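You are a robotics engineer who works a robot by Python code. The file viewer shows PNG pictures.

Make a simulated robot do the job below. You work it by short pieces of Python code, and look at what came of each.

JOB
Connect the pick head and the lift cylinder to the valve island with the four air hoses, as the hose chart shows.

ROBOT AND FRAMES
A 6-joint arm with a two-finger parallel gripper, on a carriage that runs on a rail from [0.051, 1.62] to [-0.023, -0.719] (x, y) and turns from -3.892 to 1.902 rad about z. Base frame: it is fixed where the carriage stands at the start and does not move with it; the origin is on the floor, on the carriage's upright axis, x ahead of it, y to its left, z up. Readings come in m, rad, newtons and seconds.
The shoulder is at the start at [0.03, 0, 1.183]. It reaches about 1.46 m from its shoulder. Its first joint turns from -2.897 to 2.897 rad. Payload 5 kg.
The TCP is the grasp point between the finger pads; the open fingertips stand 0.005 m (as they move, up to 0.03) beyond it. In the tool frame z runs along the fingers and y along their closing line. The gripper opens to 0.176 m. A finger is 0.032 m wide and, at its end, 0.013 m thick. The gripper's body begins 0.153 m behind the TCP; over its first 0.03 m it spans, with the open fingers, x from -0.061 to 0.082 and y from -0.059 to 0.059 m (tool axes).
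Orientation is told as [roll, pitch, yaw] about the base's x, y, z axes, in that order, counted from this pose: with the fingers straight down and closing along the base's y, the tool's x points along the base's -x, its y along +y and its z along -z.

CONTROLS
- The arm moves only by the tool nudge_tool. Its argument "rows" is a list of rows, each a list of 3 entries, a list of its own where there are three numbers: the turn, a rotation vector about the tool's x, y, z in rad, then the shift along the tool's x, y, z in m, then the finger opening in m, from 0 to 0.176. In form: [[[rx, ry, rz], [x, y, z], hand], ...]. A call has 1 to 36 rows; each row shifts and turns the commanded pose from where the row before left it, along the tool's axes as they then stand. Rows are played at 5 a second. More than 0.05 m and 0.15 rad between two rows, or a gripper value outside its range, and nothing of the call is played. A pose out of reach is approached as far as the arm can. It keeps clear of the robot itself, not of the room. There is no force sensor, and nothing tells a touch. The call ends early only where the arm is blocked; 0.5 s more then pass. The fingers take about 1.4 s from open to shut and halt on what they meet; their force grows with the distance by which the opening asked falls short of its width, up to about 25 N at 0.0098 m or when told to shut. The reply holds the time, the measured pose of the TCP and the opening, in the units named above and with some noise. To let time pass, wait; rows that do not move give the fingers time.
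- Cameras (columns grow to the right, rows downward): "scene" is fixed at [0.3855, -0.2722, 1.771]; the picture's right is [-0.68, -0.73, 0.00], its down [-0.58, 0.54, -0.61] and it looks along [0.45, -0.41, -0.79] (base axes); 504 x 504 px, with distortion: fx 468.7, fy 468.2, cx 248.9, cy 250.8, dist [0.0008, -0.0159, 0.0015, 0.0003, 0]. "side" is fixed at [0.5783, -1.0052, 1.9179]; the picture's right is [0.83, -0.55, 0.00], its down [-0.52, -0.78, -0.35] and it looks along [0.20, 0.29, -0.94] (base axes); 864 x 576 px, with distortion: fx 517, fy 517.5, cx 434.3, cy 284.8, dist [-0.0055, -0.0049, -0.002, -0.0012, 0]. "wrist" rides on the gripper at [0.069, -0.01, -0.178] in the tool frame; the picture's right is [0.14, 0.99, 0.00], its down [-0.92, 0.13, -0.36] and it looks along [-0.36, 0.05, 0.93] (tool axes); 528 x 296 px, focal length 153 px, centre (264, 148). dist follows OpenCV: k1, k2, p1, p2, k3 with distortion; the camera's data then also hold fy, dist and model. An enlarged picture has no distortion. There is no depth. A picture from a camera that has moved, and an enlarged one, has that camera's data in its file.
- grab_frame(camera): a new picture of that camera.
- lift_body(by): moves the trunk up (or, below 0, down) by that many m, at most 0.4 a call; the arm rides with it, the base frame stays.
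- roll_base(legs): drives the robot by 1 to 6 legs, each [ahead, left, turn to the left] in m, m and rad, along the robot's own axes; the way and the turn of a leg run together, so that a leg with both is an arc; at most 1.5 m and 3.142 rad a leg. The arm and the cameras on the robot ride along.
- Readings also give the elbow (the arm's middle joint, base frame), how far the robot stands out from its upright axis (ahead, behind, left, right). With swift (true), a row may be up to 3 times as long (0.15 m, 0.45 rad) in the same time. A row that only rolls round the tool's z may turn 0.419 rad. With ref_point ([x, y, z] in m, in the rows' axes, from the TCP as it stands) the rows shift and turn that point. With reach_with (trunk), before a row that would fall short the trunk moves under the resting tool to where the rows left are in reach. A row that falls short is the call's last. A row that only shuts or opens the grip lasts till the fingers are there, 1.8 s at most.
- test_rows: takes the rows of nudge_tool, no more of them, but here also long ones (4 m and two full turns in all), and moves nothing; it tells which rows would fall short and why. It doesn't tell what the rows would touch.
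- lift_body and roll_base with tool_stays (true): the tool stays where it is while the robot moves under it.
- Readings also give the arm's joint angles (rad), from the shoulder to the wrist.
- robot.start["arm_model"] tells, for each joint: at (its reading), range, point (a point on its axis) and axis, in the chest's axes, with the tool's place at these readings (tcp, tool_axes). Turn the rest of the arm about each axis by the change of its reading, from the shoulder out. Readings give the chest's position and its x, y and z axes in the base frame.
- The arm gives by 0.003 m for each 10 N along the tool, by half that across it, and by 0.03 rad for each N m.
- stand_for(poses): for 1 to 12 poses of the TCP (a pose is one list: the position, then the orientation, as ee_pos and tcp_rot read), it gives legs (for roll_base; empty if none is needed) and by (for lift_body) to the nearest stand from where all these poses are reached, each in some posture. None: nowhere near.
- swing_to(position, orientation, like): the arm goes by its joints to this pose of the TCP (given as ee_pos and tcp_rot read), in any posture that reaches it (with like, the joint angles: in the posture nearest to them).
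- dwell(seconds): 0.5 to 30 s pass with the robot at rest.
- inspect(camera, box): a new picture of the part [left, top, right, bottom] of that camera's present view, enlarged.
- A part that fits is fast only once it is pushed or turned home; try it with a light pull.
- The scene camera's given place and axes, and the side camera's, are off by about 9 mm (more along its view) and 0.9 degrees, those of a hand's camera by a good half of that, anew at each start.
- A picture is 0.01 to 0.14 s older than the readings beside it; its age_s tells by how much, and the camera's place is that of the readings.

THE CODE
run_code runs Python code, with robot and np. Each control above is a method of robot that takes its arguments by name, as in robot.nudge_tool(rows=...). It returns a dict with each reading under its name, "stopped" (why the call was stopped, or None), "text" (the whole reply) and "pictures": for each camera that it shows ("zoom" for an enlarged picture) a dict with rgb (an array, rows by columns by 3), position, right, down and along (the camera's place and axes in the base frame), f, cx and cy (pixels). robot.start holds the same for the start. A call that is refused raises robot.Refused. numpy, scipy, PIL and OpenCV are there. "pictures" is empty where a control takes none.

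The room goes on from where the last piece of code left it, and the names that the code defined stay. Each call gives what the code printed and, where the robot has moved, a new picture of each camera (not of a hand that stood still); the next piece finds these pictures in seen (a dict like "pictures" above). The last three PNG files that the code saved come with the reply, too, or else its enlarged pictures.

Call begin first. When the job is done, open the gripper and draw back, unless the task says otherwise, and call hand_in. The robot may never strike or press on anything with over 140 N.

Request:
begin()

```text
The code runs in /workdir/runs/start0.
t: 0.0
ee_pos: [0.3795, -0.5892, 1.1884]
tcp_rot: [0.001, 0.0, 0.001]
finger_gap: 0.1762
joint angles: [1.035, 0.38, 0.0, 1.84, 0.0, 0.922, -1.033]
elbow: [0.1729, -0.2437, 1.768]
trunk travel left (down, up): [-0.15, 0.2]
robot x, y, heading: [0.0028, -0.0043, 0.007]
stands out: [0.447, 0.247, 1.854, 0.953]
chest position: [0.0004, 0.0001, 1.1824]
chest axes: [[1.0, 0.0, 0.0], [0.0, 1.0, 0.0], [0.0, 0.0, 1.0]]
at 0 s; pictures: scene, wrist, side
```

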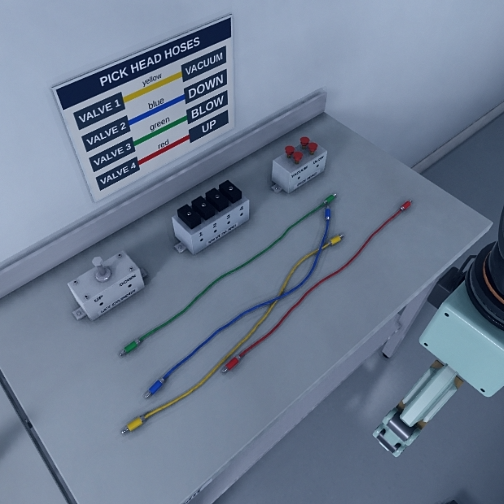

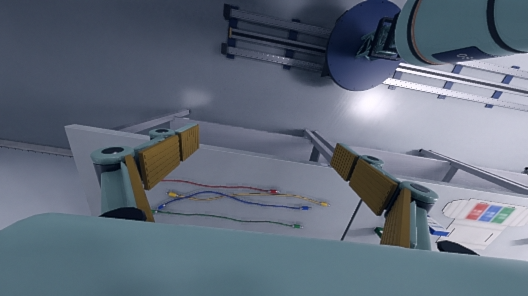

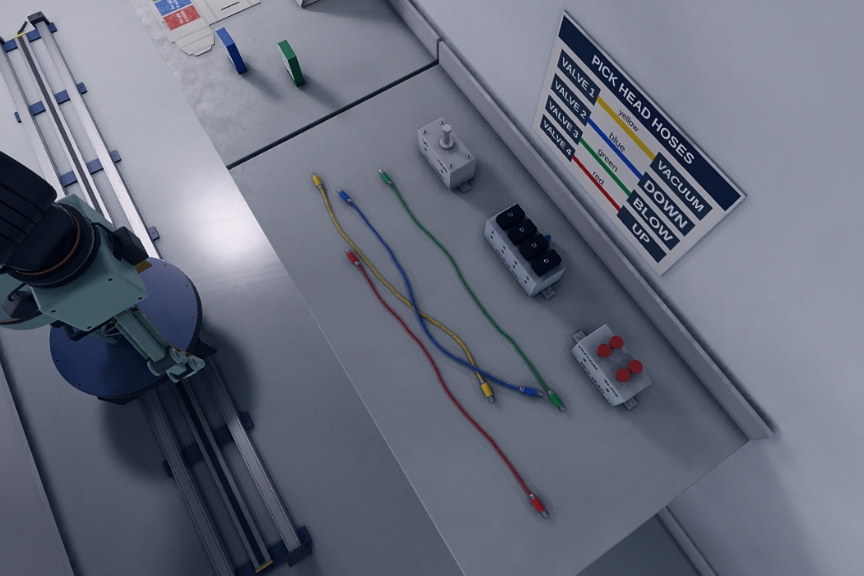

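```python
import json
print({k:v for k,v in robot.start.items() if k not in('pictures','text')})
for k,v in robot.start['pictures'].items(): print(k,{a:b for a,b in v.items() if a!='rgb'})
r=robot.inspect(camera='scene',box=[50,230,170,350])
r=robot.inspect(camera='scene',box=[160,160,270,270])
r=robot.inspect(camera='scene',box=[255,120,345,210])
print(r['text'])
```

```text
{'stopped': None, 't': 0.0, 'ee_pos': [0.3795, -0.5892, 1.1884], 'tcp_rot': [0.001, 0.0, 0.001], 'finger_gap': 0.1762, 'joint angles': [1.035, 0.38, 0.0, 1.84, 0.0, 0.922, -1.033], 'elbow': [0.1729, -0.2437, 1.768], 'trunk travel left (down, up)': [-0.15, 0.2], 'robot x, y, heading': [0.0028, -0.0043, 0.007], 'stands out': [0.447, 0.247, 1.854, 0.953], 'chest position': [0.0004, 0.0001, 1.1824], 'chest axes': [[1.0, 0.0, 0.0], [0.0, 1.0, 0.0], [0.0, 0.0, 1.0]], 'arm_model': {'at': [1.03411, 0.38083, 0.0, 1.83923, 0.0, 0.92188, -1.03411], 'range': [[-2.86234, 2.86234], [-1.46608, 2.05949], [0.0, 0.0], [0.03491, 2.56563], [-2.86234, 2.86234], [-2.00713, 2.00713], [-3.00197, 3.00197]], 'point': [[0.03, 0.0, -0.178], [0.03, 0.0, 0.0], [0.067, -0.0622, 0.1809], [0.1748, -0.2434, 0.5864], [0.25, -0.3698, 0.5312], [0.3803, -0.5888, 0.3379], [0.3803, -0.5888, 0.2679]], 'axis': [[0.0, 0.0, -1.0], [0.8594, 0.5113, 0.0], [0.0, 0.0, 0.0], [0.8594, 0.5113, 0.0], [0.4073, -0.6846, -0.6045], [0.8594, 0.5113, -0.0001], [-0.0001, 0.0001, -1.0]], 'slides': [False, False, False, False, False, False, False], 'tcp': [0.3803, -0.5888, 0.0049], 'tool_axes': [[-1.0, 0.0, 0.0001], [0.0, 1.0, 0.0001], [-0.0001, 0.0001, -1.0]]}}
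scene {'position': array([ 0.3855, -0.2722,  1.771 ]), 'right': array([-0.6799, -0.7333,  0.    ]), 'down': array([-0.5818,  0.5395, -0.6087]), 'along': array([ 0.4463, -0.4139, -0.7934]), 'f': 468.7, 'cx': 248.9, 'cy': 250.8, 'fy': 468.2, 'dist': array([ 0.0008, -0.0159,  0.0015,  0.0003,  0.    ]), 'model': 'radial', 'age_s': 0.081}
wrist {'position': array([ 0.3125, -0.5975,  1.3661]), 'right': array([-1.383e-01,  9.904e-01, -9.000e-04]), 'down': array([0.9233, 0.1292, 0.3617]), 'along': array([ 0.3583,  0.0491, -0.9323]), 'f': 153.4, 'cx': 264.0, 'cy': 148.0, 'age_s': 0.025}
side {'position': array([ 0.5783, -1.0052,  1.9179]), 'right': array([ 0.8323, -0.5544,  0.    ]), 'down': array([-0.5185, -0.7784, -0.354 ]), 'along': array([ 0.1962,  0.2946, -0.9353]), 'f': 517.0, 'cx': 434.3, 'cy': 284.8, 'fy': 517.5, 'dist': array([-0.0055, -0.0049, -0.002 , -0.0012,  0.    ]), 'model': 'radial', 'age_s': 0.054}
5.58 times; it has an f, cx and cy of its own
at 0 s; pictures: 002_zoom.png, 003_zoom.png, 004_zoom.png
```

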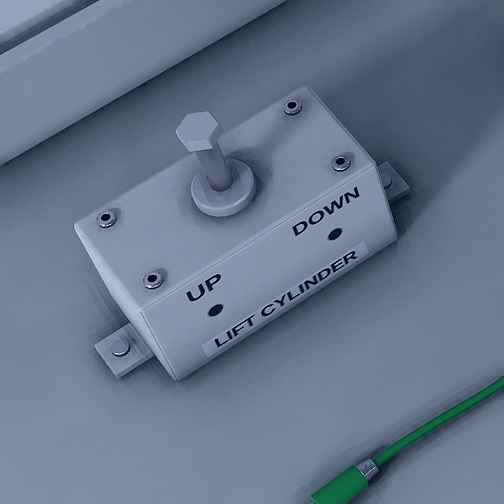

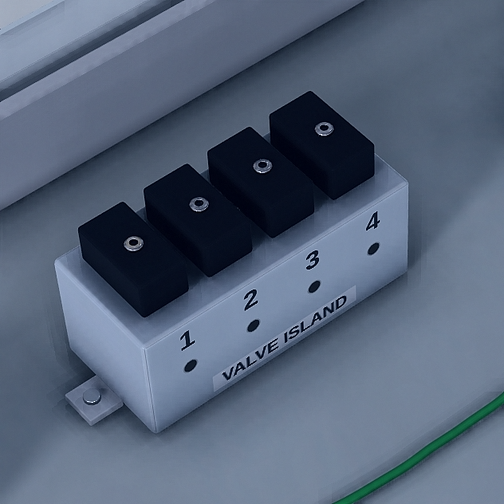

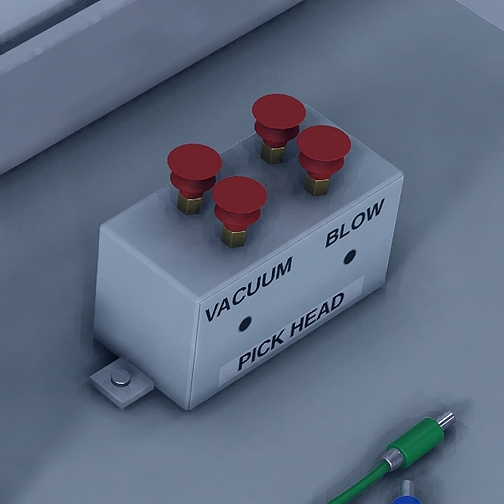

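```python
r=robot.inspect(camera='scene',box=[40,10,240,210])
r=robot.inspect(camera='scene',box=[105,325,225,445])
r=robot.inspect(camera='side',box=[460,345,586,429])
print(r['text'])
```

```text
6.82 times; it has an f, cx and cy of its own
at 0 s; pictures: 005_zoom.png, 006_zoom.png, 007_zoom.png
```

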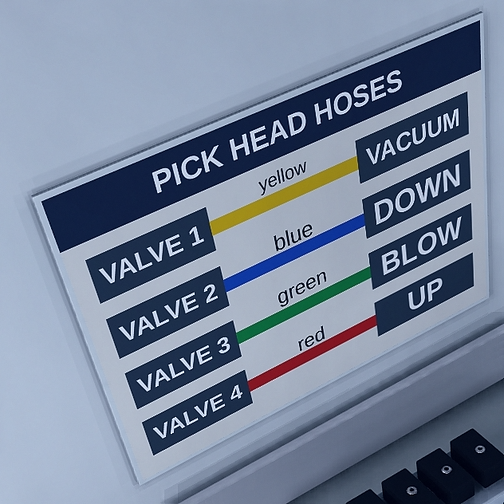

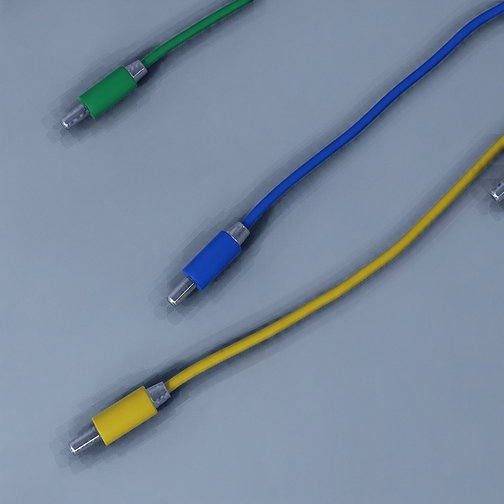

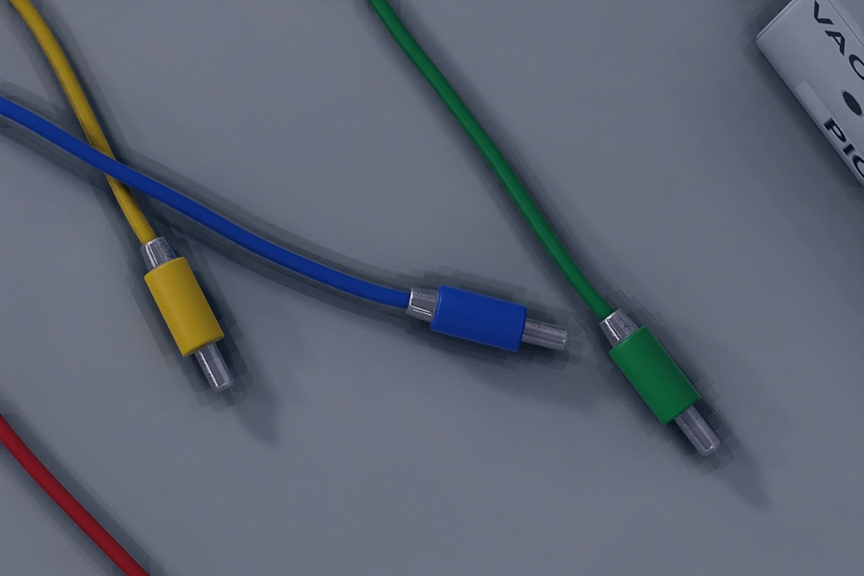

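```python
import cv2, pickle
from PIL import Image, ImageDraw
from scipy.spatial.transform import Rotation as Rot
from scipy.optimize import least_squares
np.set_printoptions(precision=4,suppress=True,linewidth=160)
R0=np.diag([-1.,1,-1])
def rpy2R(rpy): return Rot.from_euler('xyz',rpy).as_matrix()@R0
def R2rpy(R): return Rot.from_matrix(R@R0.T).as_euler('xyz')
def camR(c):
    M=np.array([c['right'],c['down'],c['along']],float)
    u,s,vt=np.linalg.svd(M); return u@vt
def camK(c): return np.array([[c['f'],0,c['cx']],[0,c.get('fy',c['f']),c['cy']],[0,0,1.]])
def ray(c,uv):
    d=c.get('dist',None)
    p=cv2.undistortPoints(np.array([[uv]],float),camK(c),None if d is None else np.array(d,float))[0,0]
    v=camR(c).T@np.array([p[0],p[1],1.]); return np.array(c['position'],float),v/np.linalg.norm(v)
def proj(c,P):
    P=np.atleast_2d(P); X=(P-c['position'])@camR(c).T
    d=c.get('dist',None)
    return cv2.projectPoints(X.astype(float),np.zeros(3),np.zeros(3),camK(c),None if d is None else np.array(d,float))[0][:,0]
def tri(rays):
    A=np.zeros((3,3));b=np.zeros(3)
    for o,v in rays:
        M=np.eye(3)-np.outer(v,v);A+=M;b+=M@o
    P=np.linalg.solve(A,b)
    return P,[float(np.linalg.norm(np.cross(P-o,v))) for o,v in rays]
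def onz(r,z): o,v=r; return o+v*(z-o[2])/v[2]
S=robot.start['pictures']['scene'];D=robot.start['pictures']['side']
pairs={'yL':((133,426),(317,181)),'bL':((155,387),(346,197)),'gL':((131,347),(386,178)),'rL':((233,364),(353,259)),
'yR':((335,240),(487,390)),'bR':((328,214),(530,392)),'gR':((329,201),(556,400)),'rR':((405,206),(538,505))}
for k,(a,b) in pairs.items(): print(k,tri([ray(S,a),ray(D,b)]))
z1=robot.inspect(camera='side',box=[380,105,524,201])['pictures']['zoom']
z2=robot.inspect(camera='side',box=[450,200,600,300])['pictures']['zoom']
z3=robot.inspect(camera='side',box=[535,315,685,415])['pictures']['zoom']
print({a:b for a,b in z1.items() if a!='rgb'})
```

```text
yL (array([ 0.7233, -0.303 ,  0.8735]), [0.011114237372561118, 0.011114237372561118])
bL (array([ 0.7577, -0.3774,  0.8724]), [0.010390308338885096, 0.010390308338885329])
gL (array([ 0.8585, -0.39  ,  0.8802]), [0.009314433064965018, 0.009314433064965561])
rL (array([ 0.6909, -0.5219,  0.8715]), [0.009105738243155468, 0.009105738243155628])
yR (array([ 0.7663, -0.9209,  0.8713]), [0.005719732916028788, 0.005719732916028767])
bR (array([ 0.8352, -0.9724,  0.8719]), [0.005117299050036261, 0.005117299050036314])
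gR (array([ 0.8693, -1.0146,  0.8648]), [0.003579194831379034, 0.0035791948313785658])
rR (array([ 0.721 , -1.1494,  0.8637]), [0.00478376095289836, 0.004783760952898122])
{'position': array([ 0.5783, -1.0052,  1.9179]), 'right': array([ 0.8323, -0.5544,  0.    ]), 'down': array([-0.5185, -0.7784, -0.354 ]), 'along': array([ 0.1962,  0.2946, -0.9353]), 'f': 3101.0, 'cx': 325.2, 'cy': 1076.9, 'age_s': 0.054}
at 0 s; pictures: 008_zoom.png, 009_zoom.png, 010_zoom.png
```

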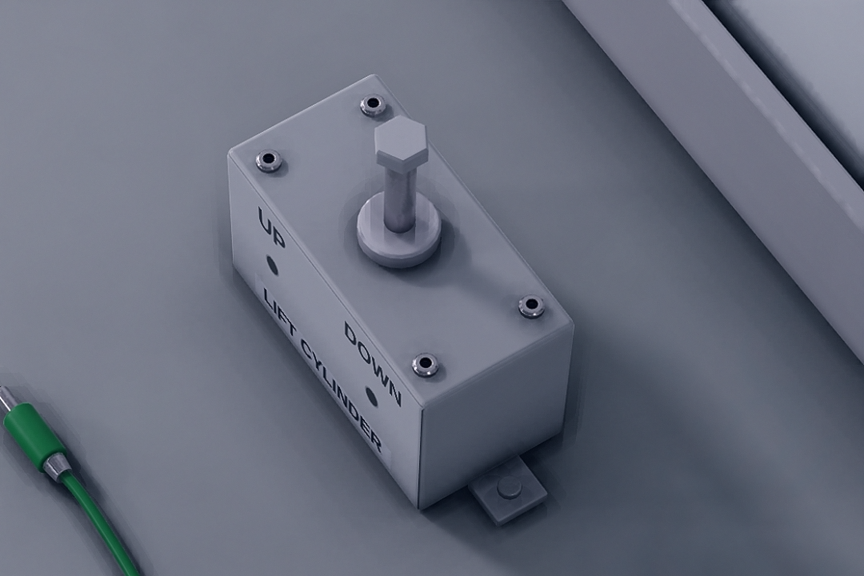

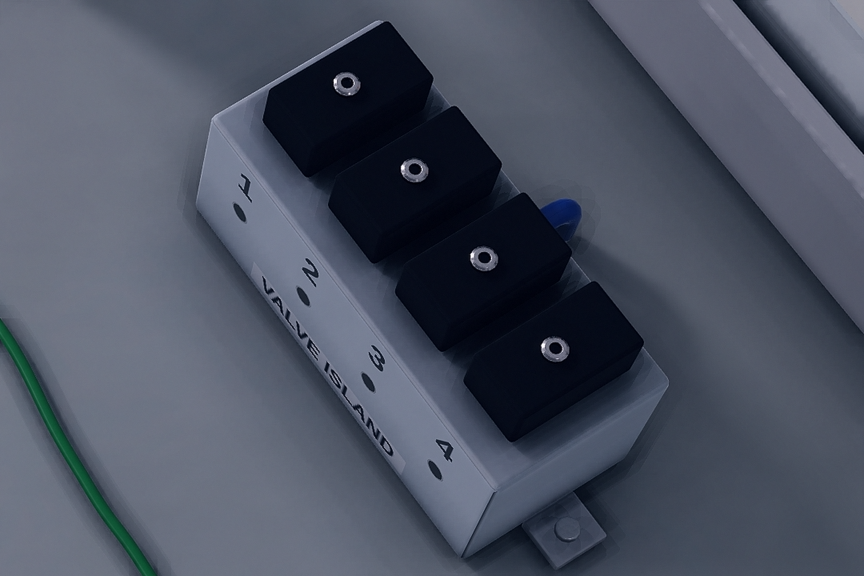

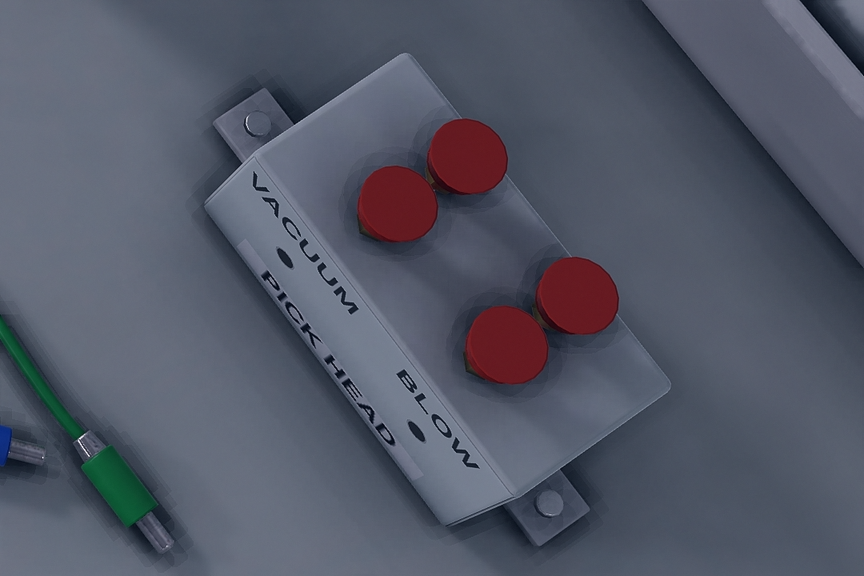

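```python
L=[]
for i in range(10):
    r=robot.grab_frame(camera='wrist')
    if i==0: print(r.keys(), r['text'])
    print(r.get('t'),r.get('ee_pos'),r.get('tcp_rot'),r['pictures']['wrist']['position'],r['pictures']['wrist']['along'])
for i in range(6):
    r=robot.dwell(seconds=0.5); print(r['t'],r['ee_pos'],r['tcp_rot'],r['finger_gap'],r['joint angles'],r['robot x, y, heading'],r['chest position'])
print(robot.stand_for(poses=[[1.0,-1.03,0.92,0,0,0],[1.0,-0.37,0.92,0,0,0],[0.72,-1.15,0.89,0,0,-1.57],[0.72,-0.3,0.89,0,0,1.57]])['text'])
```

```text
dict_keys(['stopped', 'text', 'taken', 'pictures']) taken
None None None [ 0.3125 -0.5975  1.3661] [ 0.3583  0.0491 -0.9323]
None None None [ 0.3125 -0.5975  1.3661] [ 0.3583  0.0491 -0.9323]
None None None [ 0.3125 -0.5975  1.3661] [ 0.3583  0.0491 -0.9323]
None None None [ 0.3125 -0.5975  1.3661] [ 0.3583  0.0491 -0.9323]
None None None [ 0.3125 -0.5975  1.3661] [ 0.3583  0.0491 -0.9323]
None None None [ 0.3125 -0.5975  1.3661] [ 0.3583  0.0491 -0.9323]
None None None [ 0.3125 -0.5975  1.3661] [ 0.3583  0.0491 -0.9323]
None None None [ 0.3125 -0.5975  1.3661] [ 0.3583  0.0491 -0.9323]
None None None [ 0.3125 -0.5975  1.3661] [ 0.3583  0.0491 -0.9323]
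None None None [ 0.3125 -0.5975  1.3661] [ 0.3583  0.0491 -0.9323]
0.5 [0.3795, -0.5891, 1.1883] [0.001, 0.0, 0.001] 0.1762 [1.035, 0.38, 0.0, 1.84, 0.0, 0.922, -1.033] [0.0028, -0.0043, 0.007] [0.0004, 0.0001, 1.1824]
1.0 [0.3795, -0.5892, 1.1884] [0.001, 0.0, 0.001] 0.1762 [1.035, 0.38, 0.0, 1.84, 0.0, 0.922, -1.033] [0.0028, -0.0043, 0.007] [0.0004, 0.0001, 1.1824]
1.5 [0.3796, -0.5892, 1.1884] [0.001, 0.0, 0.001] 0.1762 [1.033, 0.38, 0.0, 1.84, 0.0, 0.922, -1.033] [0.0028, -0.0043, 0.007] [0.0004, 0.0001, 1.1824]
2.0 [0.3795, -0.5892, 1.1884] [0.001, 0.0, 0.001] 0.1762 [1.035, 0.38, 0.0, 1.84, 0.0, 0.922, -1.033] [0.0028, -0.0043, 0.007] [0.0004, 0.0001, 1.1824]
2.5 [0.3795, -0.5892, 1.1884] [0.001, 0.0, 0.001] 0.1762 [1.035, 0.38, 0.0, 1.84, 0.0, 0.922, -1.033] [0.0028, -0.0043, 0.007] [0.0004, 0.0001, 1.1824]
3.1 [0.3795, -0.5892, 1.1883] [0.001, 0.0, 0.001] 0.1762 [1.035, 0.38, 0.0, 1.84, 0.0, 0.922, -1.033] [0.0028, -0.0043, 0.007] [0.0004, 0.0001, 1.1824]
legs: [[-0.0201, -0.6391, 0.0]]
by: 0.0
at 3 s; pictures: scene, wrist, side
```

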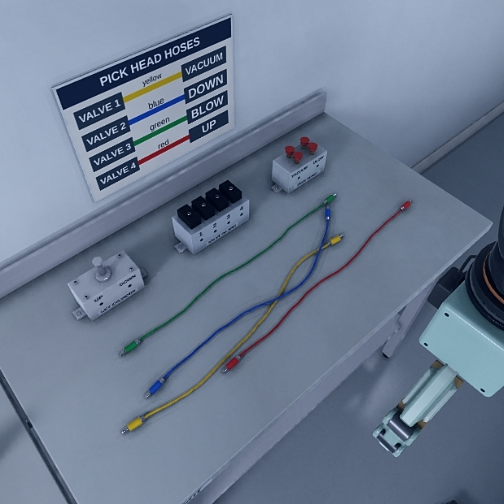

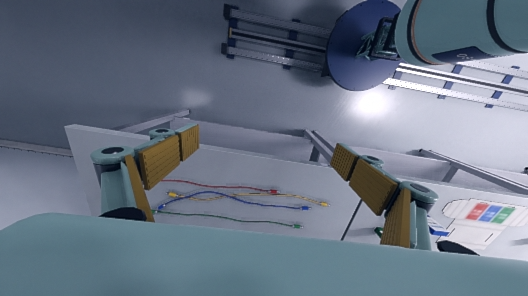

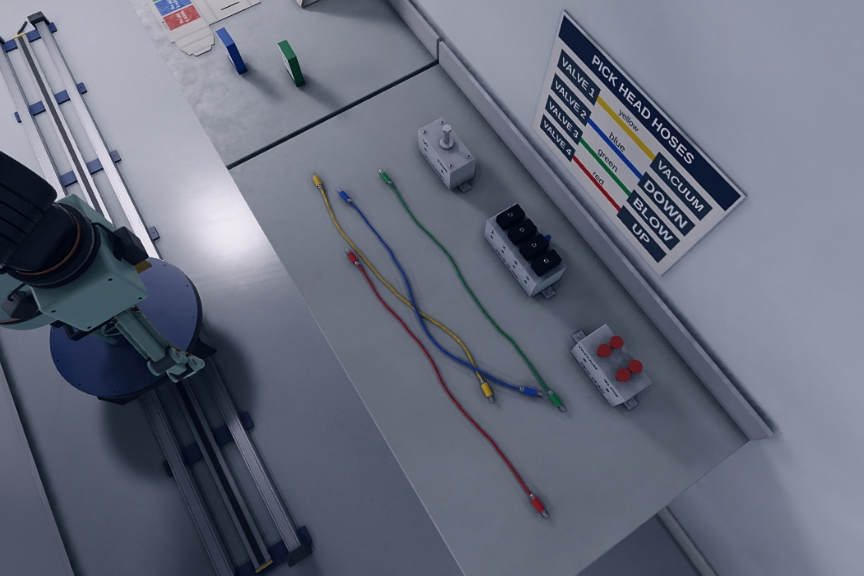

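```python
from scipy import ndimage as ndi
def zoom_at(cam,uv,mag=6):
    W,H={'scene':(504,504),'side':(864,576),'wrist':(528,296)}[cam]
    w,h=W/mag,H/mag
    l=min(max(uv[0]-w/2,0),W-w);t=min(max(uv[1]-h/2,0),H-h)
    return robot.inspect(camera=cam,box=[int(round(l)),int(round(t)),int(round(l+w)),int(round(t+h))])['pictures']['zoom']
def dark_blob(img,uv,rad=16,frac=0.5):
    g=img.astype(float).mean(2); g=ndi.gaussian_filter(g,0.7)
    u,v=int(round(uv[0])),int(round(uv[1]))
    x0,y0=max(u-rad,0),max(v-rad,0)
    p=g[y0:v+rad+1,x0:u+rad+1]
    s=max(3,rad//3)
    q=g[v-s:v+s+1,u-s:u+s+1]; iy,ix=np.unravel_index(np.argmin(q),q.shape); cy,cx=v-s+iy-y0,u-s+ix-x0
    lo=np.percentile(g[cy+y0-1:cy+y0+2,cx+x0-1:cx+x0+2],50);hi=np.percentile(p,70)
    lab,n=ndi.label(p<lo+(hi-lo)*frac); m=lab==lab[cy,cx]
    m=ndi.binary_fill_holes(m)
    md=ndi.binary_dilation(m,iterations=1)
    w=np.clip((hi-p)/(hi-lo)*2-0.5,0,1)*md; w[ndi.binary_erosion(m)]=1
    yy,xx=np.mgrid[:p.shape[0],:p.shape[1]]
    return np.array([x0+(w*xx).sum()/w.sum(),y0+(w*yy).sum()/w.sum()]),w.sum()
def save(name,img): Image.fromarray(np.ascontiguousarray(img).astype(np.uint8)).save(name)
ZS=[zoom_at('scene',(108,287)),zoom_at('scene',(213,216)),zoom_at('scene',(300,165))]
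for z in ZS+[z1,z2,z3]: print(z['f'],z['cx'],z['cy'],z['rgb'].shape)
```

```text
2806.7 1095.9 35.5 (504, 504, 3)
2806.7 467.1 461.0 (504, 504, 3)
2801.3 -53.7 765.9 (504, 504, 3)
3101.0 325.2 1076.9 (576, 864, 3)
2971.5 -90.3 487.2 (576, 864, 3)
2955.3 -576.3 -172.7 (576, 864, 3)
at 3 s; pictures: 029_zoom.png, 030_zoom.png, 031_zoom.png
```

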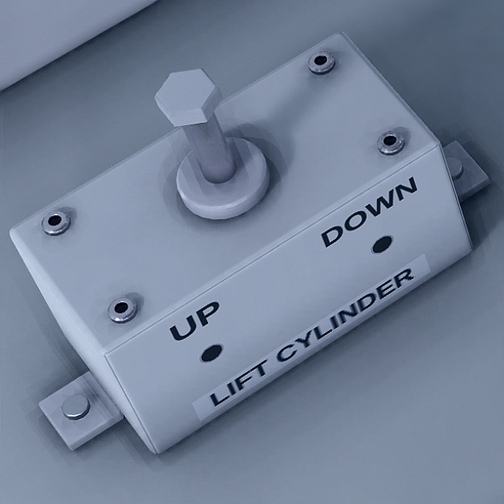

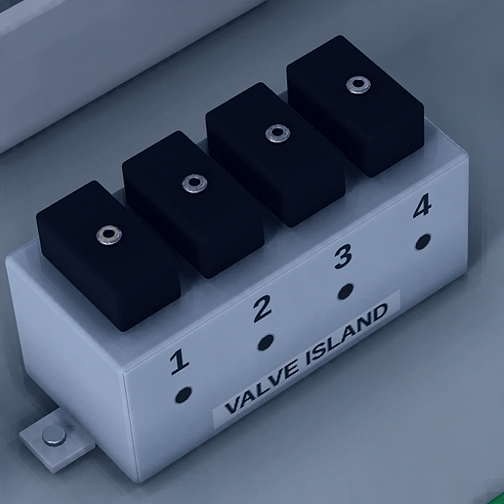

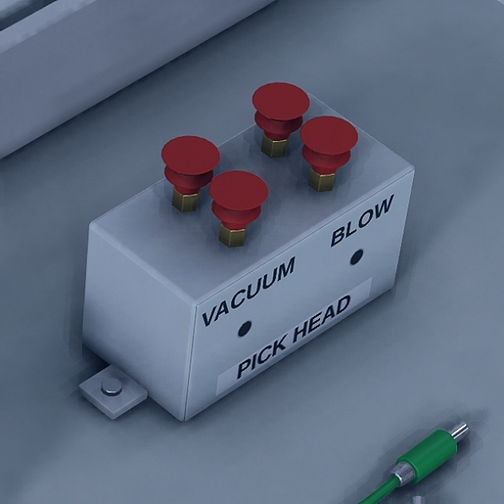

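```python
OBS=[] # (camtype, camdict, name, uv)
def meta(c): return {k:v for k,v in c.items() if k!='rgb'}
def add(ct,z,name,uv,refine=True,rad=16,pose=None):
    uv=np.array(uv,float)
    if refine:
        p,a=dark_blob(z['rgb'],uv,rad)
        print(ct,name,p,p-uv,round(a))
        uv=p
    OBS.append(dict(ct=ct,c=meta(z),name=name,uv=uv,pose=pose))
for n,uv in {'UP':(211,353),'DOWN':(381,244)}.items(): add('scene',ZS[0],n,uv)
for n,uv in {'cFL':(121,306),'cFR':(390,140),'cBL':(55,219),'cBR':(321,61)}.items(): add('scene',ZS[0],n,uv,rad=8)
for n,uv in {'V1':(183,395),'V2':(265,342),'V3':(345,291),'V4':(423,241)}.items(): add('scene',ZS[1],n,uv)
for n,uv in {'s1':(108,234),'s2':(194,182),'s3':(277,132),'s4':(358,83)}.items(): add('scene',ZS[1],n,uv,rad=8)
for n,uv in {'VAC':(244,329),'BLOW':(357,257)}.items(): add('scene',ZS[2],n,uv)
for n,uv in {'pFL':(239,190),'pFR':(329,134),'pBL':(190,154),'pBR':(281,100)}.items(): add('scene',ZS[2],n,uv,refine=False)
for n,uv in {'UP':(273,265),'DOWN':(372,396)}.items(): add('side',z1,n,uv)
for n,uv in {'cFL':(268,158),'cFR':(425,363),'cBL':(373,103),'cBR':(531,304)}.items(): add('side',z1,n,uv,rad=9)
for n,uv in {'V1':(239,212),'V2':(303,296),'V3':(368,382),'V4':(434,469)}.items(): add('side',z2,n,uv)
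for n,uv in {'s1':(346,83),'s2':(414,169),'s3':(484,258),'s4':(555,348)}.items(): add('side',z2,n,uv,rad=9)
for n,uv in {'VAC':(284,258),'BLOW':(417,431)}.items(): add('side',z3,n,uv)
for n,uv in {'pFL':(398,203),'pFR':(508,345),'pBL':(467,156),'pBR':(577,295)}.items(): add('side',z3,n,uv,refine=False)
LM={}
for n in dict.fromkeys(o['name'] for o in OBS):
    P,e=tri([ray(o['c'],o['uv']) for o in OBS if o['name']==n]);LM[n]=P;print(n,P,round(e[0],4))
```

```text
scene UP [211.2717 352.7922] [ 0.2717 -0.2078] 245
scene DOWN [381.8577 244.0695] [0.8577 0.0695] 227
scene cFL [120.7129 307.3185] [-0.2871  1.3185] 109
scene cFR [389.4181 140.1763] [-0.5819  0.1763] 92
scene cBL [ 54.1754 220.1268] [-0.8246  1.1268] 101
scene cBR [320.1461  59.884 ] [-0.8539 -1.116 ] 89
scene V1 [183.0007 394.7438] [ 0.0007 -0.2562] 179
scene V2 [265.255  342.2266] [0.255  0.2266] 174
scene V3 [345.1089 291.2062] [0.1089 0.2062] 167
scene V4 [422.5248 241.4575] [-0.4752  0.4575] 159
scene s1 [108.3074 233.2203] [ 0.3074 -0.7797] 74
scene s2 [193.9594 181.6456] [-0.0406 -0.3544] 69
scene s3 [277.0976 131.6703] [ 0.0976 -0.3297] 66
scene s4 [357.8844  82.9124] [-0.1156 -0.0876] 64
scene VAC [244.2834 328.4523] [ 0.2834 -0.5477] 130
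scene BLOW [356.2183 256.6736] [-0.7817 -0.3264] 121
side UP [271.9063 265.1208] [-1.0937  0.1208] 108
side DOWN [371.1788 396.5997] [-0.8212  0.5997] 115
side cFL [268.0948 157.9562] [ 0.0948 -0.0438] 84
side cFR [425.0477 362.2393] [ 0.0477 -0.7607] 93
side cBL [372.664  102.3468] [-0.336  -0.6532] 83
side cBR [531.4876 303.474 ] [ 0.4876 -0.526 ] 93
side V1 [239.287  212.2227] [0.287  0.2227] 122
side V2 [302.83  296.135] [-0.17   0.135] 126
side V3 [367.7955 381.9574] [-0.2045 -0.0426] 130
side V4 [434.5724 469.6836] [0.5724 0.6836] 135
side s1 [346.5642  82.2727] [ 0.5642 -0.7273] 102
side s2 [414.4529 168.6686] [ 0.4529 -0.3314] 105
side s3 [483.8775 257.0816] [-0.1225 -0.9184] 109
side s4 [555.0098 347.6852] [ 0.0098 -0.3148] 114
side VAC [284.527  257.7494] [ 0.527  -0.2506] 159
side BLOW [416.0994 431.0543] [-0.9006  0.0543] 170
UP [ 0.965  -0.3954  0.9159] 0.0091
DOWN [ 0.9639 -0.4653  0.9147] 0.0086
cFL [ 0.9758 -0.3771  0.9533] 0.0089
cFR [ 0.9742 -0.4839  0.9515] 0.0082
cBL [ 1.022  -0.3786  0.9545] 0.0088
cBR [ 1.0205 -0.4853  0.9527] 0.008
V1 [ 0.9606 -0.6617  0.912 ] 0.0072
V2 [ 0.9598 -0.7029  0.9115] 0.0068
V3 [ 0.959  -0.7441  0.9111] 0.0065
V4 [ 0.9583 -0.7854  0.9107] 0.0062
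s1 [ 0.9991 -0.6624  0.9745] 0.0066
s2 [ 0.9984 -0.7036  0.974 ] 0.0063
s3 [ 0.9976 -0.7448  0.9735] 0.006
s4 [ 0.9968 -0.786   0.9732] 0.0057
VAC [ 0.9542 -0.9835  0.9089] 0.0046
BLOW [ 0.9529 -1.0547  0.9083] 0.004
pFL [ 0.973  -0.9915  0.9716] 0.0039
pFR [ 0.972  -1.047   0.9713] 0.0037
pBL [ 1.0021 -0.9919  0.9727] 0.0043
pBR [ 1.0007 -1.0469  0.9727] 0.0037
at 3 s; pictures: none, as the robot has not moved
```

```python
ST={'r':robot.dwell(seconds=0.5),'g':0.176}
def cur():
    r=ST['r']; return np.array(r['ee_pos']),rpy2R(r['tcp_rot'])
def upd(r,show=True):
    ST['r']=r
    if show: print('t',r['t'],'pos',r['ee_pos'],'rot',r['tcp_rot'],'gap',r['finger_gap'],'STOP' if r['stopped'] else '',r['stopped'] or '')
    return r
def mkrows(p0,Ra,p1,Rb,g,step=0.03,astep=0.1,nmin=1):
    rv=Rot.from_matrix(Ra.T@Rb).as_rotvec()
    n=max(nmin,int(np.ceil(np.linalg.norm(p1-p0)/step)),int(np.ceil(np.linalg.norm(rv)/astep)))
    rows=[];R=Ra.copy()
    for i in range(n):
        rows.append([(rv/n).tolist(),(R.T@((p1-p0)/n)).tolist(),float(g)])
        R=R@Rot.from_rotvec(rv/n).as_matrix()
    return rows
def play(rows,show=True):
    for i in range(0,len(rows),36):
        r=robot.nudge_tool(rows=rows[i:i+36]); upd(r,show and (i+36>=len(rows) or r['stopped']))
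        if r['stopped']: print(r['text']);break
    return r
def goto(p=None,rpy=None,g=None,step=0.03,astep=0.1,show=True,R=None):
    p0,Ra=cur()
    if g is not None: ST['g']=g
    p1=p0 if p is None else np.array(p,float)
    Rb=R if R is not None else (Ra if rpy is None else rpy2R(rpy))
    return play(mkrows(p0,Ra,p1,Rb,ST['g'],step,astep),show)
r=goto([0.66,-0.62,1.19],[0,0,0]); print(r['text'])
r=upd(robot.roll_base(legs=[[-0.0201,-0.6391,0.0]],tool_stays=True)); print(r['text'])
```

```text
t 6.0 pos [0.6594, -0.6196, 1.1898] rot [0.002, 0.01, 0.001] gap 0.1762  
t: 6.0
ee_pos: [0.6594, -0.6196, 1.1898]
tcp_rot: [0.002, 0.01, 0.001]
finger_gap: 0.1762
joint angles: [0.775, 0.665, 0.0, 1.311, -0.005, 1.176, -0.771]
elbow: [0.3432, -0.3053, 1.6678]
joints allow a turn about the tool's z of: [3.665, -2.094]
trunk travel left (down, up): [-0.15, 0.2]
robot x, y, heading: [0.0028, -0.0043, 0.007]
stands out: [0.73, 0.247, 1.854, 0.953]
chest position: [0.0001, 0.0002, 1.1824]
chest axes: [[1.0, -0.0001, 0.0003], [0.0001, 1.0, -0.0001], [-0.0003, 0.0001, 1.0]]
t 18.9 pos [0.6606, -0.6123, 1.1911] rot [-0.001, 0.001, -0.002] gap 0.1762  
t: 18.9
ee_pos: [0.6606, -0.6123, 1.1911]
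tcp_rot: [-0.001, 0.001, -0.002]
finger_gap: 0.1762
joint angles: [-0.031, 0.333, 0.0, 1.913, 0.0, 0.895, 0.031]
elbow: [0.2618, -0.6222, 1.7828]
trunk travel left (down, up): [-0.15, 0.2]
robot x, y, heading: [-0.0252, -0.6325, 0.0]
stands out: [0.741, 0.247, 2.484, 0.323]
chest position: [-0.0202, -0.6294, 1.1826]
chest axes: [[1.0, -0.0017, -0.0001], [0.0017, 1.0, 0.0001], [0.0001, -0.0001, 1.0]]
at 19 s; pictures: scene, wrist, side
```

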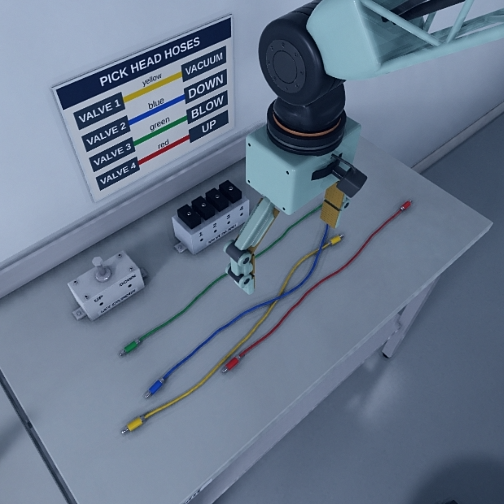

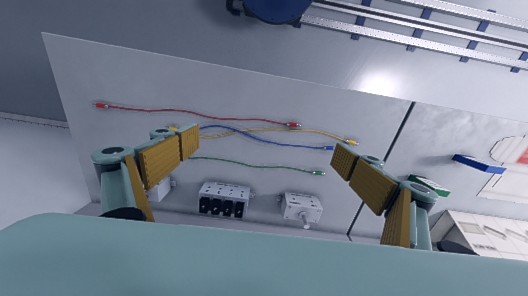

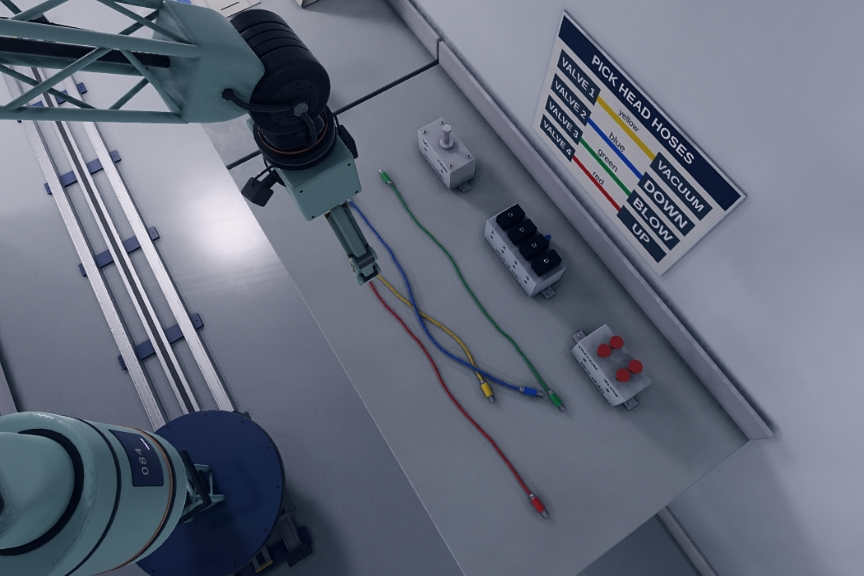

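```python
def grip(g,show=True,n=1):
    ST['g']=g
    return upd(robot.nudge_tool(rows=[[[0,0,0],[0,0,0],float(g)]]*n),show)
r=goto([0.72,-0.62,1.10],[0,0,0])
r=grip(0.017,n=3)
p,R=cur()
zs=zoom_at('scene',proj(S,p+[0,0,0.06])[0],2.5)
zd=zoom_at('side',proj(D,p+[0,0,0.06])[0],3)
zw=zoom_at('wrist',(264,160),2.5)
print(r['pictures']['wrist']['position'],R.T@(r['pictures']['wrist']['position']-p))
```

```text
t 20.1 pos [0.7172, -0.617, 1.0979] rot [0.0, 0.006, -0.003] gap 0.1762  
t 22.2 pos [0.7175, -0.6174, 1.0974] rot [-0.001, 0.007, -0.001] gap 0.0174  
Traceback (most recent call last):
  File "code8", line 11, in <module>
    print(r['pictures']['wrist']['position'],R.T@(r['pictures']['wrist']['position']-p))
          ~~~~~~~~~~~~~^^^^^^^^^
KeyError: 'wrist'
at 22 s; pictures: scene, wrist, side, 038_zoom.png, 039_zoom.png, 040_zoom.png
```

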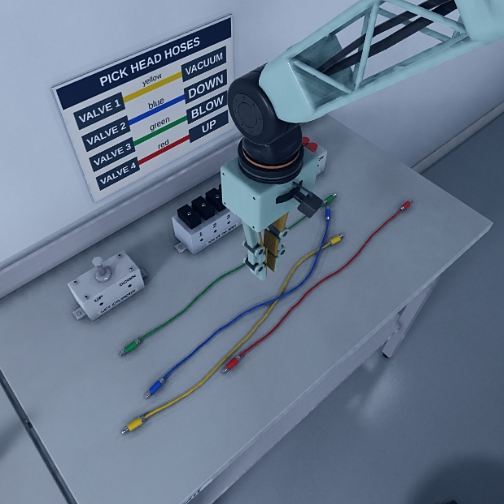

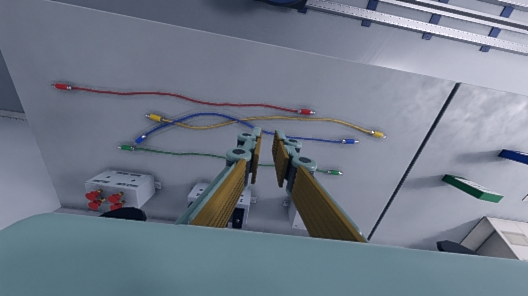

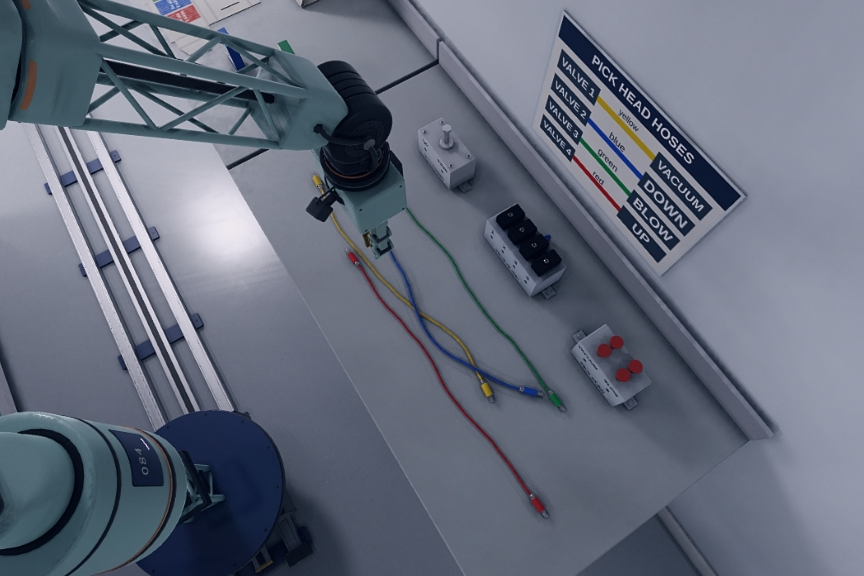

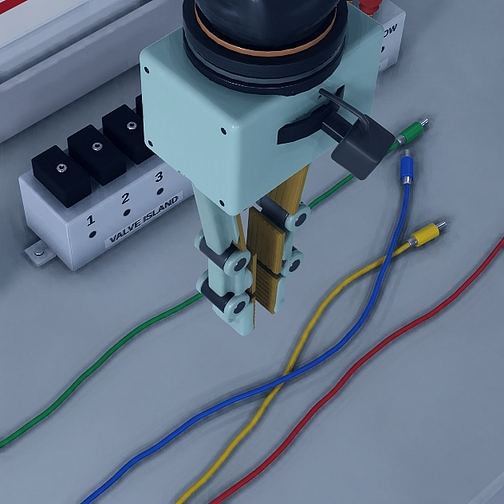

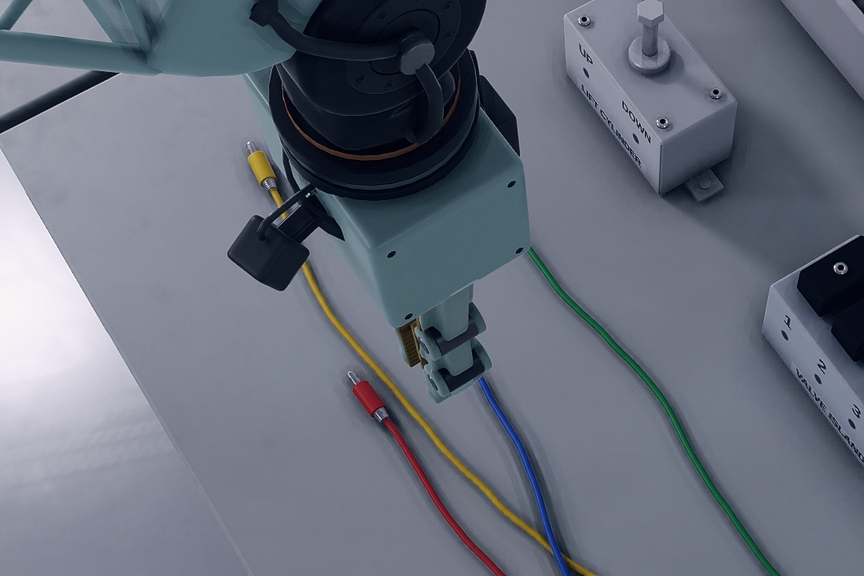

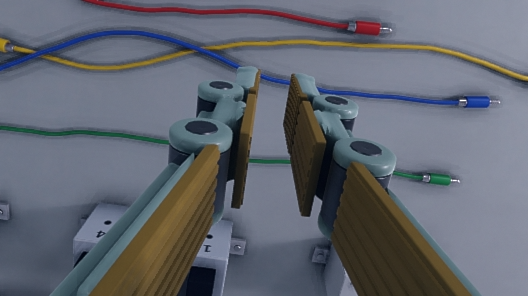

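```python
r=grip(0.10,n=2)
for tgt,rp in [([0.72,-0.62,1.10],[0,0,0]),([0.72,-0.62,1.10],[0,0,0]),([0.80,-0.70,1.05],[0,0,0]),([0.80,-0.70,1.05],[0,0,0]),([0.801,-0.70,1.05],[0,0,0]),([0.801,-0.701,1.05],[0,0,0]),([0.801,-0.701,1.049],[0,0,0]),([0.80,-0.70,1.0],[0,-0.5,0])]:
    print(tgt,rp); r=goto(tgt,rp); r=upd(robot.dwell(seconds=0.5))
w=robot.grab_frame(camera='wrist')['pictures']['wrist']
p,R=cur()
print(R.T@(w['position']-p), camR(w)@R)
```

```text
t 23.6 pos [0.7175, -0.6174, 1.0974] rot [-0.001, 0.007, -0.001] gap 0.1  
[0.72, -0.62, 1.1] [0, 0, 0]
t 24.3 pos [0.7201, -0.621, 1.1002] rot [0.001, -0.009, -0.002] gap 0.1  
t 24.8 pos [0.72, -0.6211, 1.1004] rot [-0.001, -0.009, -0.002] gap 0.1  
[0.72, -0.62, 1.1] [0, 0, 0]
t 25.4 pos [0.7207, -0.6211, 1.102] rot [-0.001, 0.004, 0.001] gap 0.1  
t 25.9 pos [0.7207, -0.6212, 1.1018] rot [-0.001, 0.004, -0.001] gap 0.1  
[0.8, -0.7, 1.05] [0, 0, 0]
t 27.3 pos [0.7995, -0.6981, 1.0494] rot [0.006, 0.002, 0.009] gap 0.1  
t 27.8 pos [0.7998, -0.6986, 1.0492] rot [0.003, -0.004, 0.01] gap 0.1  
[0.8, -0.7, 1.05] [0, 0, 0]
t 28.3 pos [0.7996, -0.6982, 1.0508] rot [0.002, -0.003, -0.001] gap 0.1  
t 28.8 pos [0.7996, -0.6981, 1.0508] rot [0.002, -0.003, 0.0] gap 0.1  
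[0.801, -0.7, 1.05] [0, 0, 0]
t 29.5 pos [0.8021, -0.7026, 1.049] rot [-0.005, 0.004, -0.009] gap 0.1  
t 30.0 pos [0.8021, -0.7025, 1.0489] rot [-0.005, 0.002, -0.009] gap 0.1  
[0.801, -0.701, 1.05] [0, 0, 0]
t 30.5 pos [0.8021, -0.7007, 1.05] rot [0.004, 0.003, 0.0] gap 0.1  
t 31.0 pos [0.8022, -0.7007, 1.0498] rot [0.007, 0.004, -0.001] gap 0.1  
[0.801, -0.701, 1.049] [0, 0, 0]
t 31.5 pos [0.7998, -0.701, 1.0495] rot [0.0, -0.005, 0.001] gap 0.1  
t 32.0 pos [0.7999, -0.7009, 1.0495] rot [0.002, -0.005, 0.001] gap 0.1  
[0.8, -0.7, 1.0] [0, -0.5, 0]
t 33.9 pos [0.7993, -0.7009, 1.0058] rot [-0.005, -0.445, 0.009] gap 0.1  
t 34.5 pos [0.7992, -0.7008, 1.0059] rot [-0.006, -0.445, 0.009] gap 0.1  
[ 0.0679 -0.0085 -0.1754] [[ 0.1382  0.9904 -0.0005]
 [-0.9231  0.1286 -0.3624]
 [-0.3588  0.0505  0.932 ]]
at 34 s; pictures: scene, wrist, side
```

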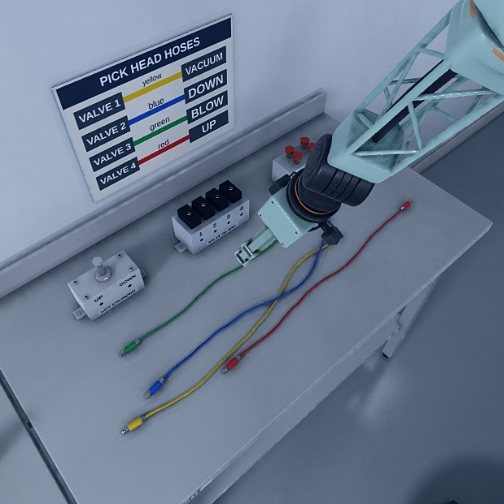

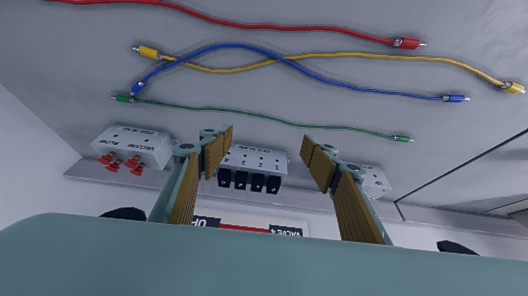

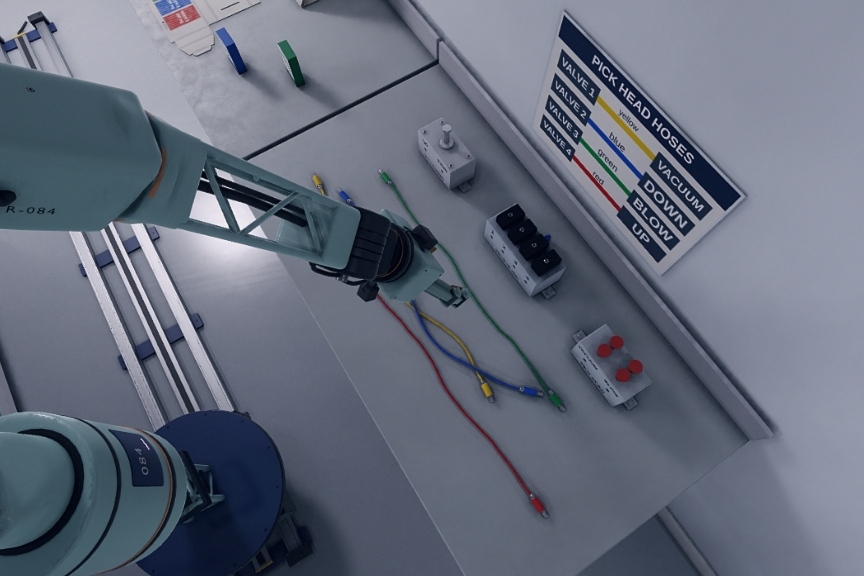

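```python
print(ST['r']['text'])
p,R=cur()
rows=mkrows(p,R,np.array([0.80,-0.70,1.0]),rpy2R([0,-0.7,0]),0.1)
print(robot.test_rows(rows=rows)['text'])
r=robot.nudge_tool(rows=[[[0,0,0],[0,0,0],0.1]]*3);upd(r);print(r['text'])
```

```text
t: 34.5
ee_pos: [0.7992, -0.7008, 1.0059]
tcp_rot: [-0.006, -0.445, 0.009]
finger_gap: 0.1
joint angles: [0.106, 0.579, 0.0, 2.08, 0.859, 0.058, -0.963]
elbow: [0.4024, -0.6727, 1.7001]
trunk travel left (down, up): [-0.15, 0.2]
robot x, y, heading: [-0.0252, -0.6325, 0.0]
stands out: [0.847, 0.247, 2.484, 0.323]
chest position: [-0.0202, -0.6294, 1.1826]
chest axes: [[1.0, -0.0017, 0.0], [0.0017, 1.0, 0.0], [0.0, 0.0, 1.0]]
would fall short: row 1, 2, 3 (row 1: the arm can't take that pose from this posture; short by 0.002 m and 0.07 rad; another posture of the arm reaches the last pose; with reach_with the robot looks for a place from which the rows are in reach)
t 35.1 pos [0.7992, -0.7008, 1.0059] rot [-0.006, -0.445, 0.009] gap 0.1  
t: 35.1
ee_pos: [0.7992, -0.7008, 1.0059]
tcp_rot: [-0.006, -0.445, 0.009]
finger_gap: 0.1
joint angles: [0.106, 0.579, 0.0, 2.08, 0.859, 0.058, -0.962]
elbow: [0.4024, -0.6727, 1.7001]
joints allow a turn about the tool's z of: [4.363, -2.269]
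trunk travel left (down, up): [-0.15, 0.2]
robot x, y, heading: [-0.0252, -0.6325, 0.0]
stands out: [0.847, 0.247, 2.484, 0.323]
chest position: [-0.0203, -0.6294, 1.1826]
chest axes: [[1.0, -0.0017, 0.0], [0.0017, 1.0, 0.0], [0.0, 0.0, 1.0]]
at 35 s; pictures: scene, wrist, side
```

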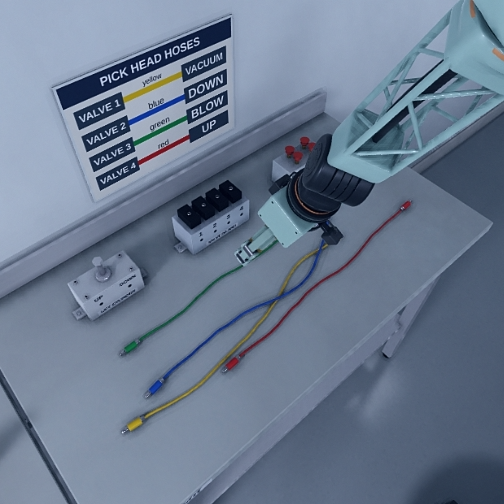

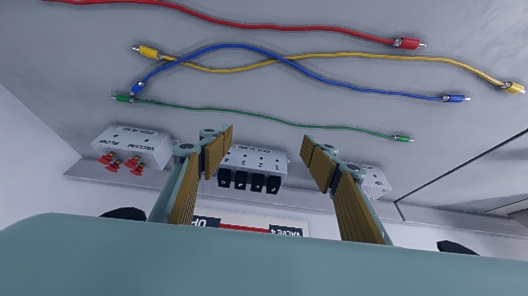

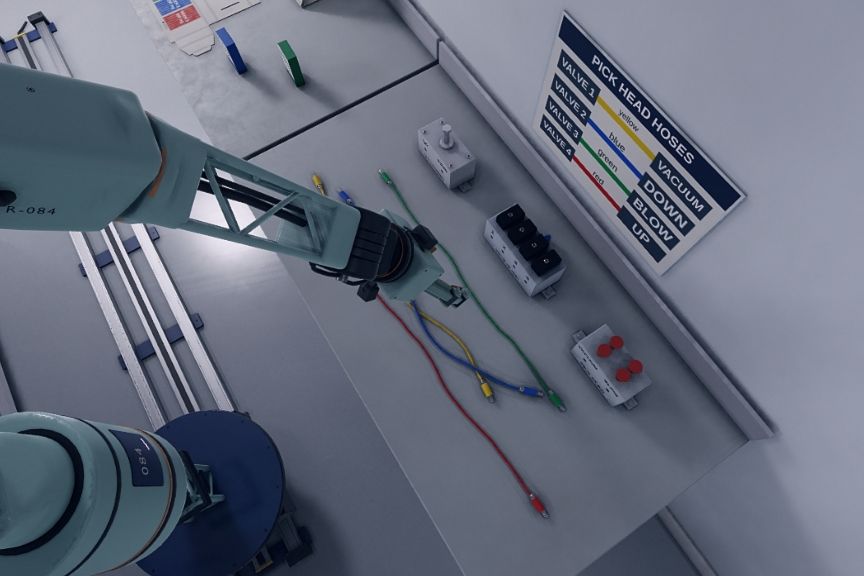

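```python
r=goto([0.80,-0.70,1.02],[0,0,0])
def rel(d,n=1,rot=(0,0,0),show=True,hold=0):
    p,R=cur()
    d=np.array(d,float);rot=np.array(rot,float)
    rows=[[(R.T@rot/n).tolist(),(R.T@d/n).tolist(),float(ST['g'])]]*n+[[[0,0,0],[0,0,0],float(ST['g'])]]*hold
    return play(rows,show)
r=goto([0.84,-0.72,1.00],[0,0,0])
for i in range(10): r=rel([0.002,0,0])
print()
for i in range(6): r=rel([0,0.0005,0])
print()
for i in range(6): r=rel([0,0,0.0005])
print()
for i in range(6): r=rel([0,-0.0005,0])
print()
for i in range(6): r=rel([0,0,-0.0005])
```

```text
t 37.3 pos [0.8011, -0.7009, 1.0194] rot [0.004, -0.003, 0.0] gap 0.1  
t 38.2 pos [0.8406, -0.7199, 0.9991] rot [-0.001, 0.01, 0.002] gap 0.1  
t 38.7 pos [0.8412, -0.7193, 0.9991] rot [-0.005, 0.003, 0.0] gap 0.1  
t 39.1 pos [0.8445, -0.7194, 0.9987] rot [-0.005, 0.003, 0.0] gap 0.1  
t 39.7 pos [0.8461, -0.7177, 0.9994] rot [-0.005, 0.003, 0.0] gap 0.1  
t 40.3 pos [0.8473, -0.7185, 0.9983] rot [-0.005, 0.003, 0.0] gap 0.1  
t 40.7 pos [0.8497, -0.719, 0.9992] rot [-0.005, 0.003, 0.0] gap 0.1  
t 41.2 pos [0.8525, -0.7199, 0.9997] rot [-0.005, 0.003, 0.0] gap 0.1  
t 41.9 pos [0.8555, -0.7198, 1.0003] rot [-0.005, 0.001, 0.0] gap 0.1  
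t 42.4 pos [0.8551, -0.721, 1.0003] rot [-0.005, 0.003, 0.0] gap 0.1  
t 42.8 pos [0.8583, -0.7179, 1.0] rot [-0.005, 0.003, 0.0] gap 0.1  
t 43.4 pos [0.8601, -0.7194, 0.9997] rot [-0.005, 0.003, 0.0] gap 0.1  

t 43.7 pos [0.8602, -0.7194, 0.9996] rot [-0.005, 0.003, 0.0] gap 0.1  
t 44.2 pos [0.8605, -0.7185, 1.0002] rot [-0.005, 0.001, 0.0] gap 0.1  
t 44.5 pos [0.8605, -0.7185, 1.0001] rot [-0.005, 0.001, 0.0] gap 0.1  
t 45.2 pos [0.8624, -0.7174, 1.0011] rot [-0.005, 0.001, 0.0] gap 0.1  
t 45.5 pos [0.8591, -0.7167, 1.0001] rot [-0.005, 0.001, 0.0] gap 0.1  
t 45.8 pos [0.8591, -0.7167, 1.0002] rot [-0.005, 0.001, 0.0] gap 0.1  

t 46.1 pos [0.8591, -0.7167, 1.0003] rot [-0.005, 0.001, 0.0] gap 0.1  
t 46.4 pos [0.8591, -0.7167, 1.0003] rot [-0.005, 0.001, 0.0] gap 0.1  
t 47.0 pos [0.8601, -0.7169, 1.0016] rot [-0.005, 0.001, 0.0] gap 0.1  
t 47.3 pos [0.8601, -0.7169, 1.0017] rot [-0.005, 0.001, 0.0] gap 0.1  
t 47.9 pos [0.8605, -0.7157, 1.0032] rot [-0.005, 0.001, 0.0] gap 0.1  
t 48.4 pos [0.8615, -0.7171, 1.0042] rot [-0.005, 0.001, 0.0] gap 0.1  

t 48.9 pos [0.8601, -0.7194, 1.0035] rot [-0.005, 0.001, 0.0] gap 0.1  
t 49.1 pos [0.8601, -0.7193, 1.0036] rot [-0.005, 0.001, 0.0] gap 0.1  
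t 49.5 pos [0.8607, -0.7183, 1.0028] rot [-0.005, 0.001, 0.0] gap 0.1  
t 49.8 pos [0.8607, -0.7183, 1.0029] rot [-0.005, 0.001, 0.0] gap 0.1  
t 50.1 pos [0.8607, -0.7183, 1.0028] rot [-0.005, 0.001, 0.0] gap 0.1  
t 50.6 pos [0.8611, -0.7213, 1.0028] rot [-0.005, 0.001, 0.0] gap 0.1  

t 51.0 pos [0.8602, -0.7187, 1.002] rot [-0.005, 0.001, 0.0] gap 0.1  
t 51.7 pos [0.8593, -0.7193, 1.0004] rot [-0.005, 0.001, 0.0] gap 0.1  
t 51.9 pos [0.8593, -0.7193, 1.0005] rot [-0.005, 0.001, 0.0] gap 0.1  
t 52.2 pos [0.8593, -0.7193, 1.0005] rot [-0.005, 0.001, 0.0] gap 0.1  
t 52.7 pos [0.8598, -0.7193, 0.9998] rot [-0.005, 0.001, 0.0] gap 0.1  
t 53.3 pos [0.8603, -0.7192, 0.9998] rot [-0.005, 0.003, 0.0] gap 0.1
at 53 s; pictures: scene, wrist, side
```

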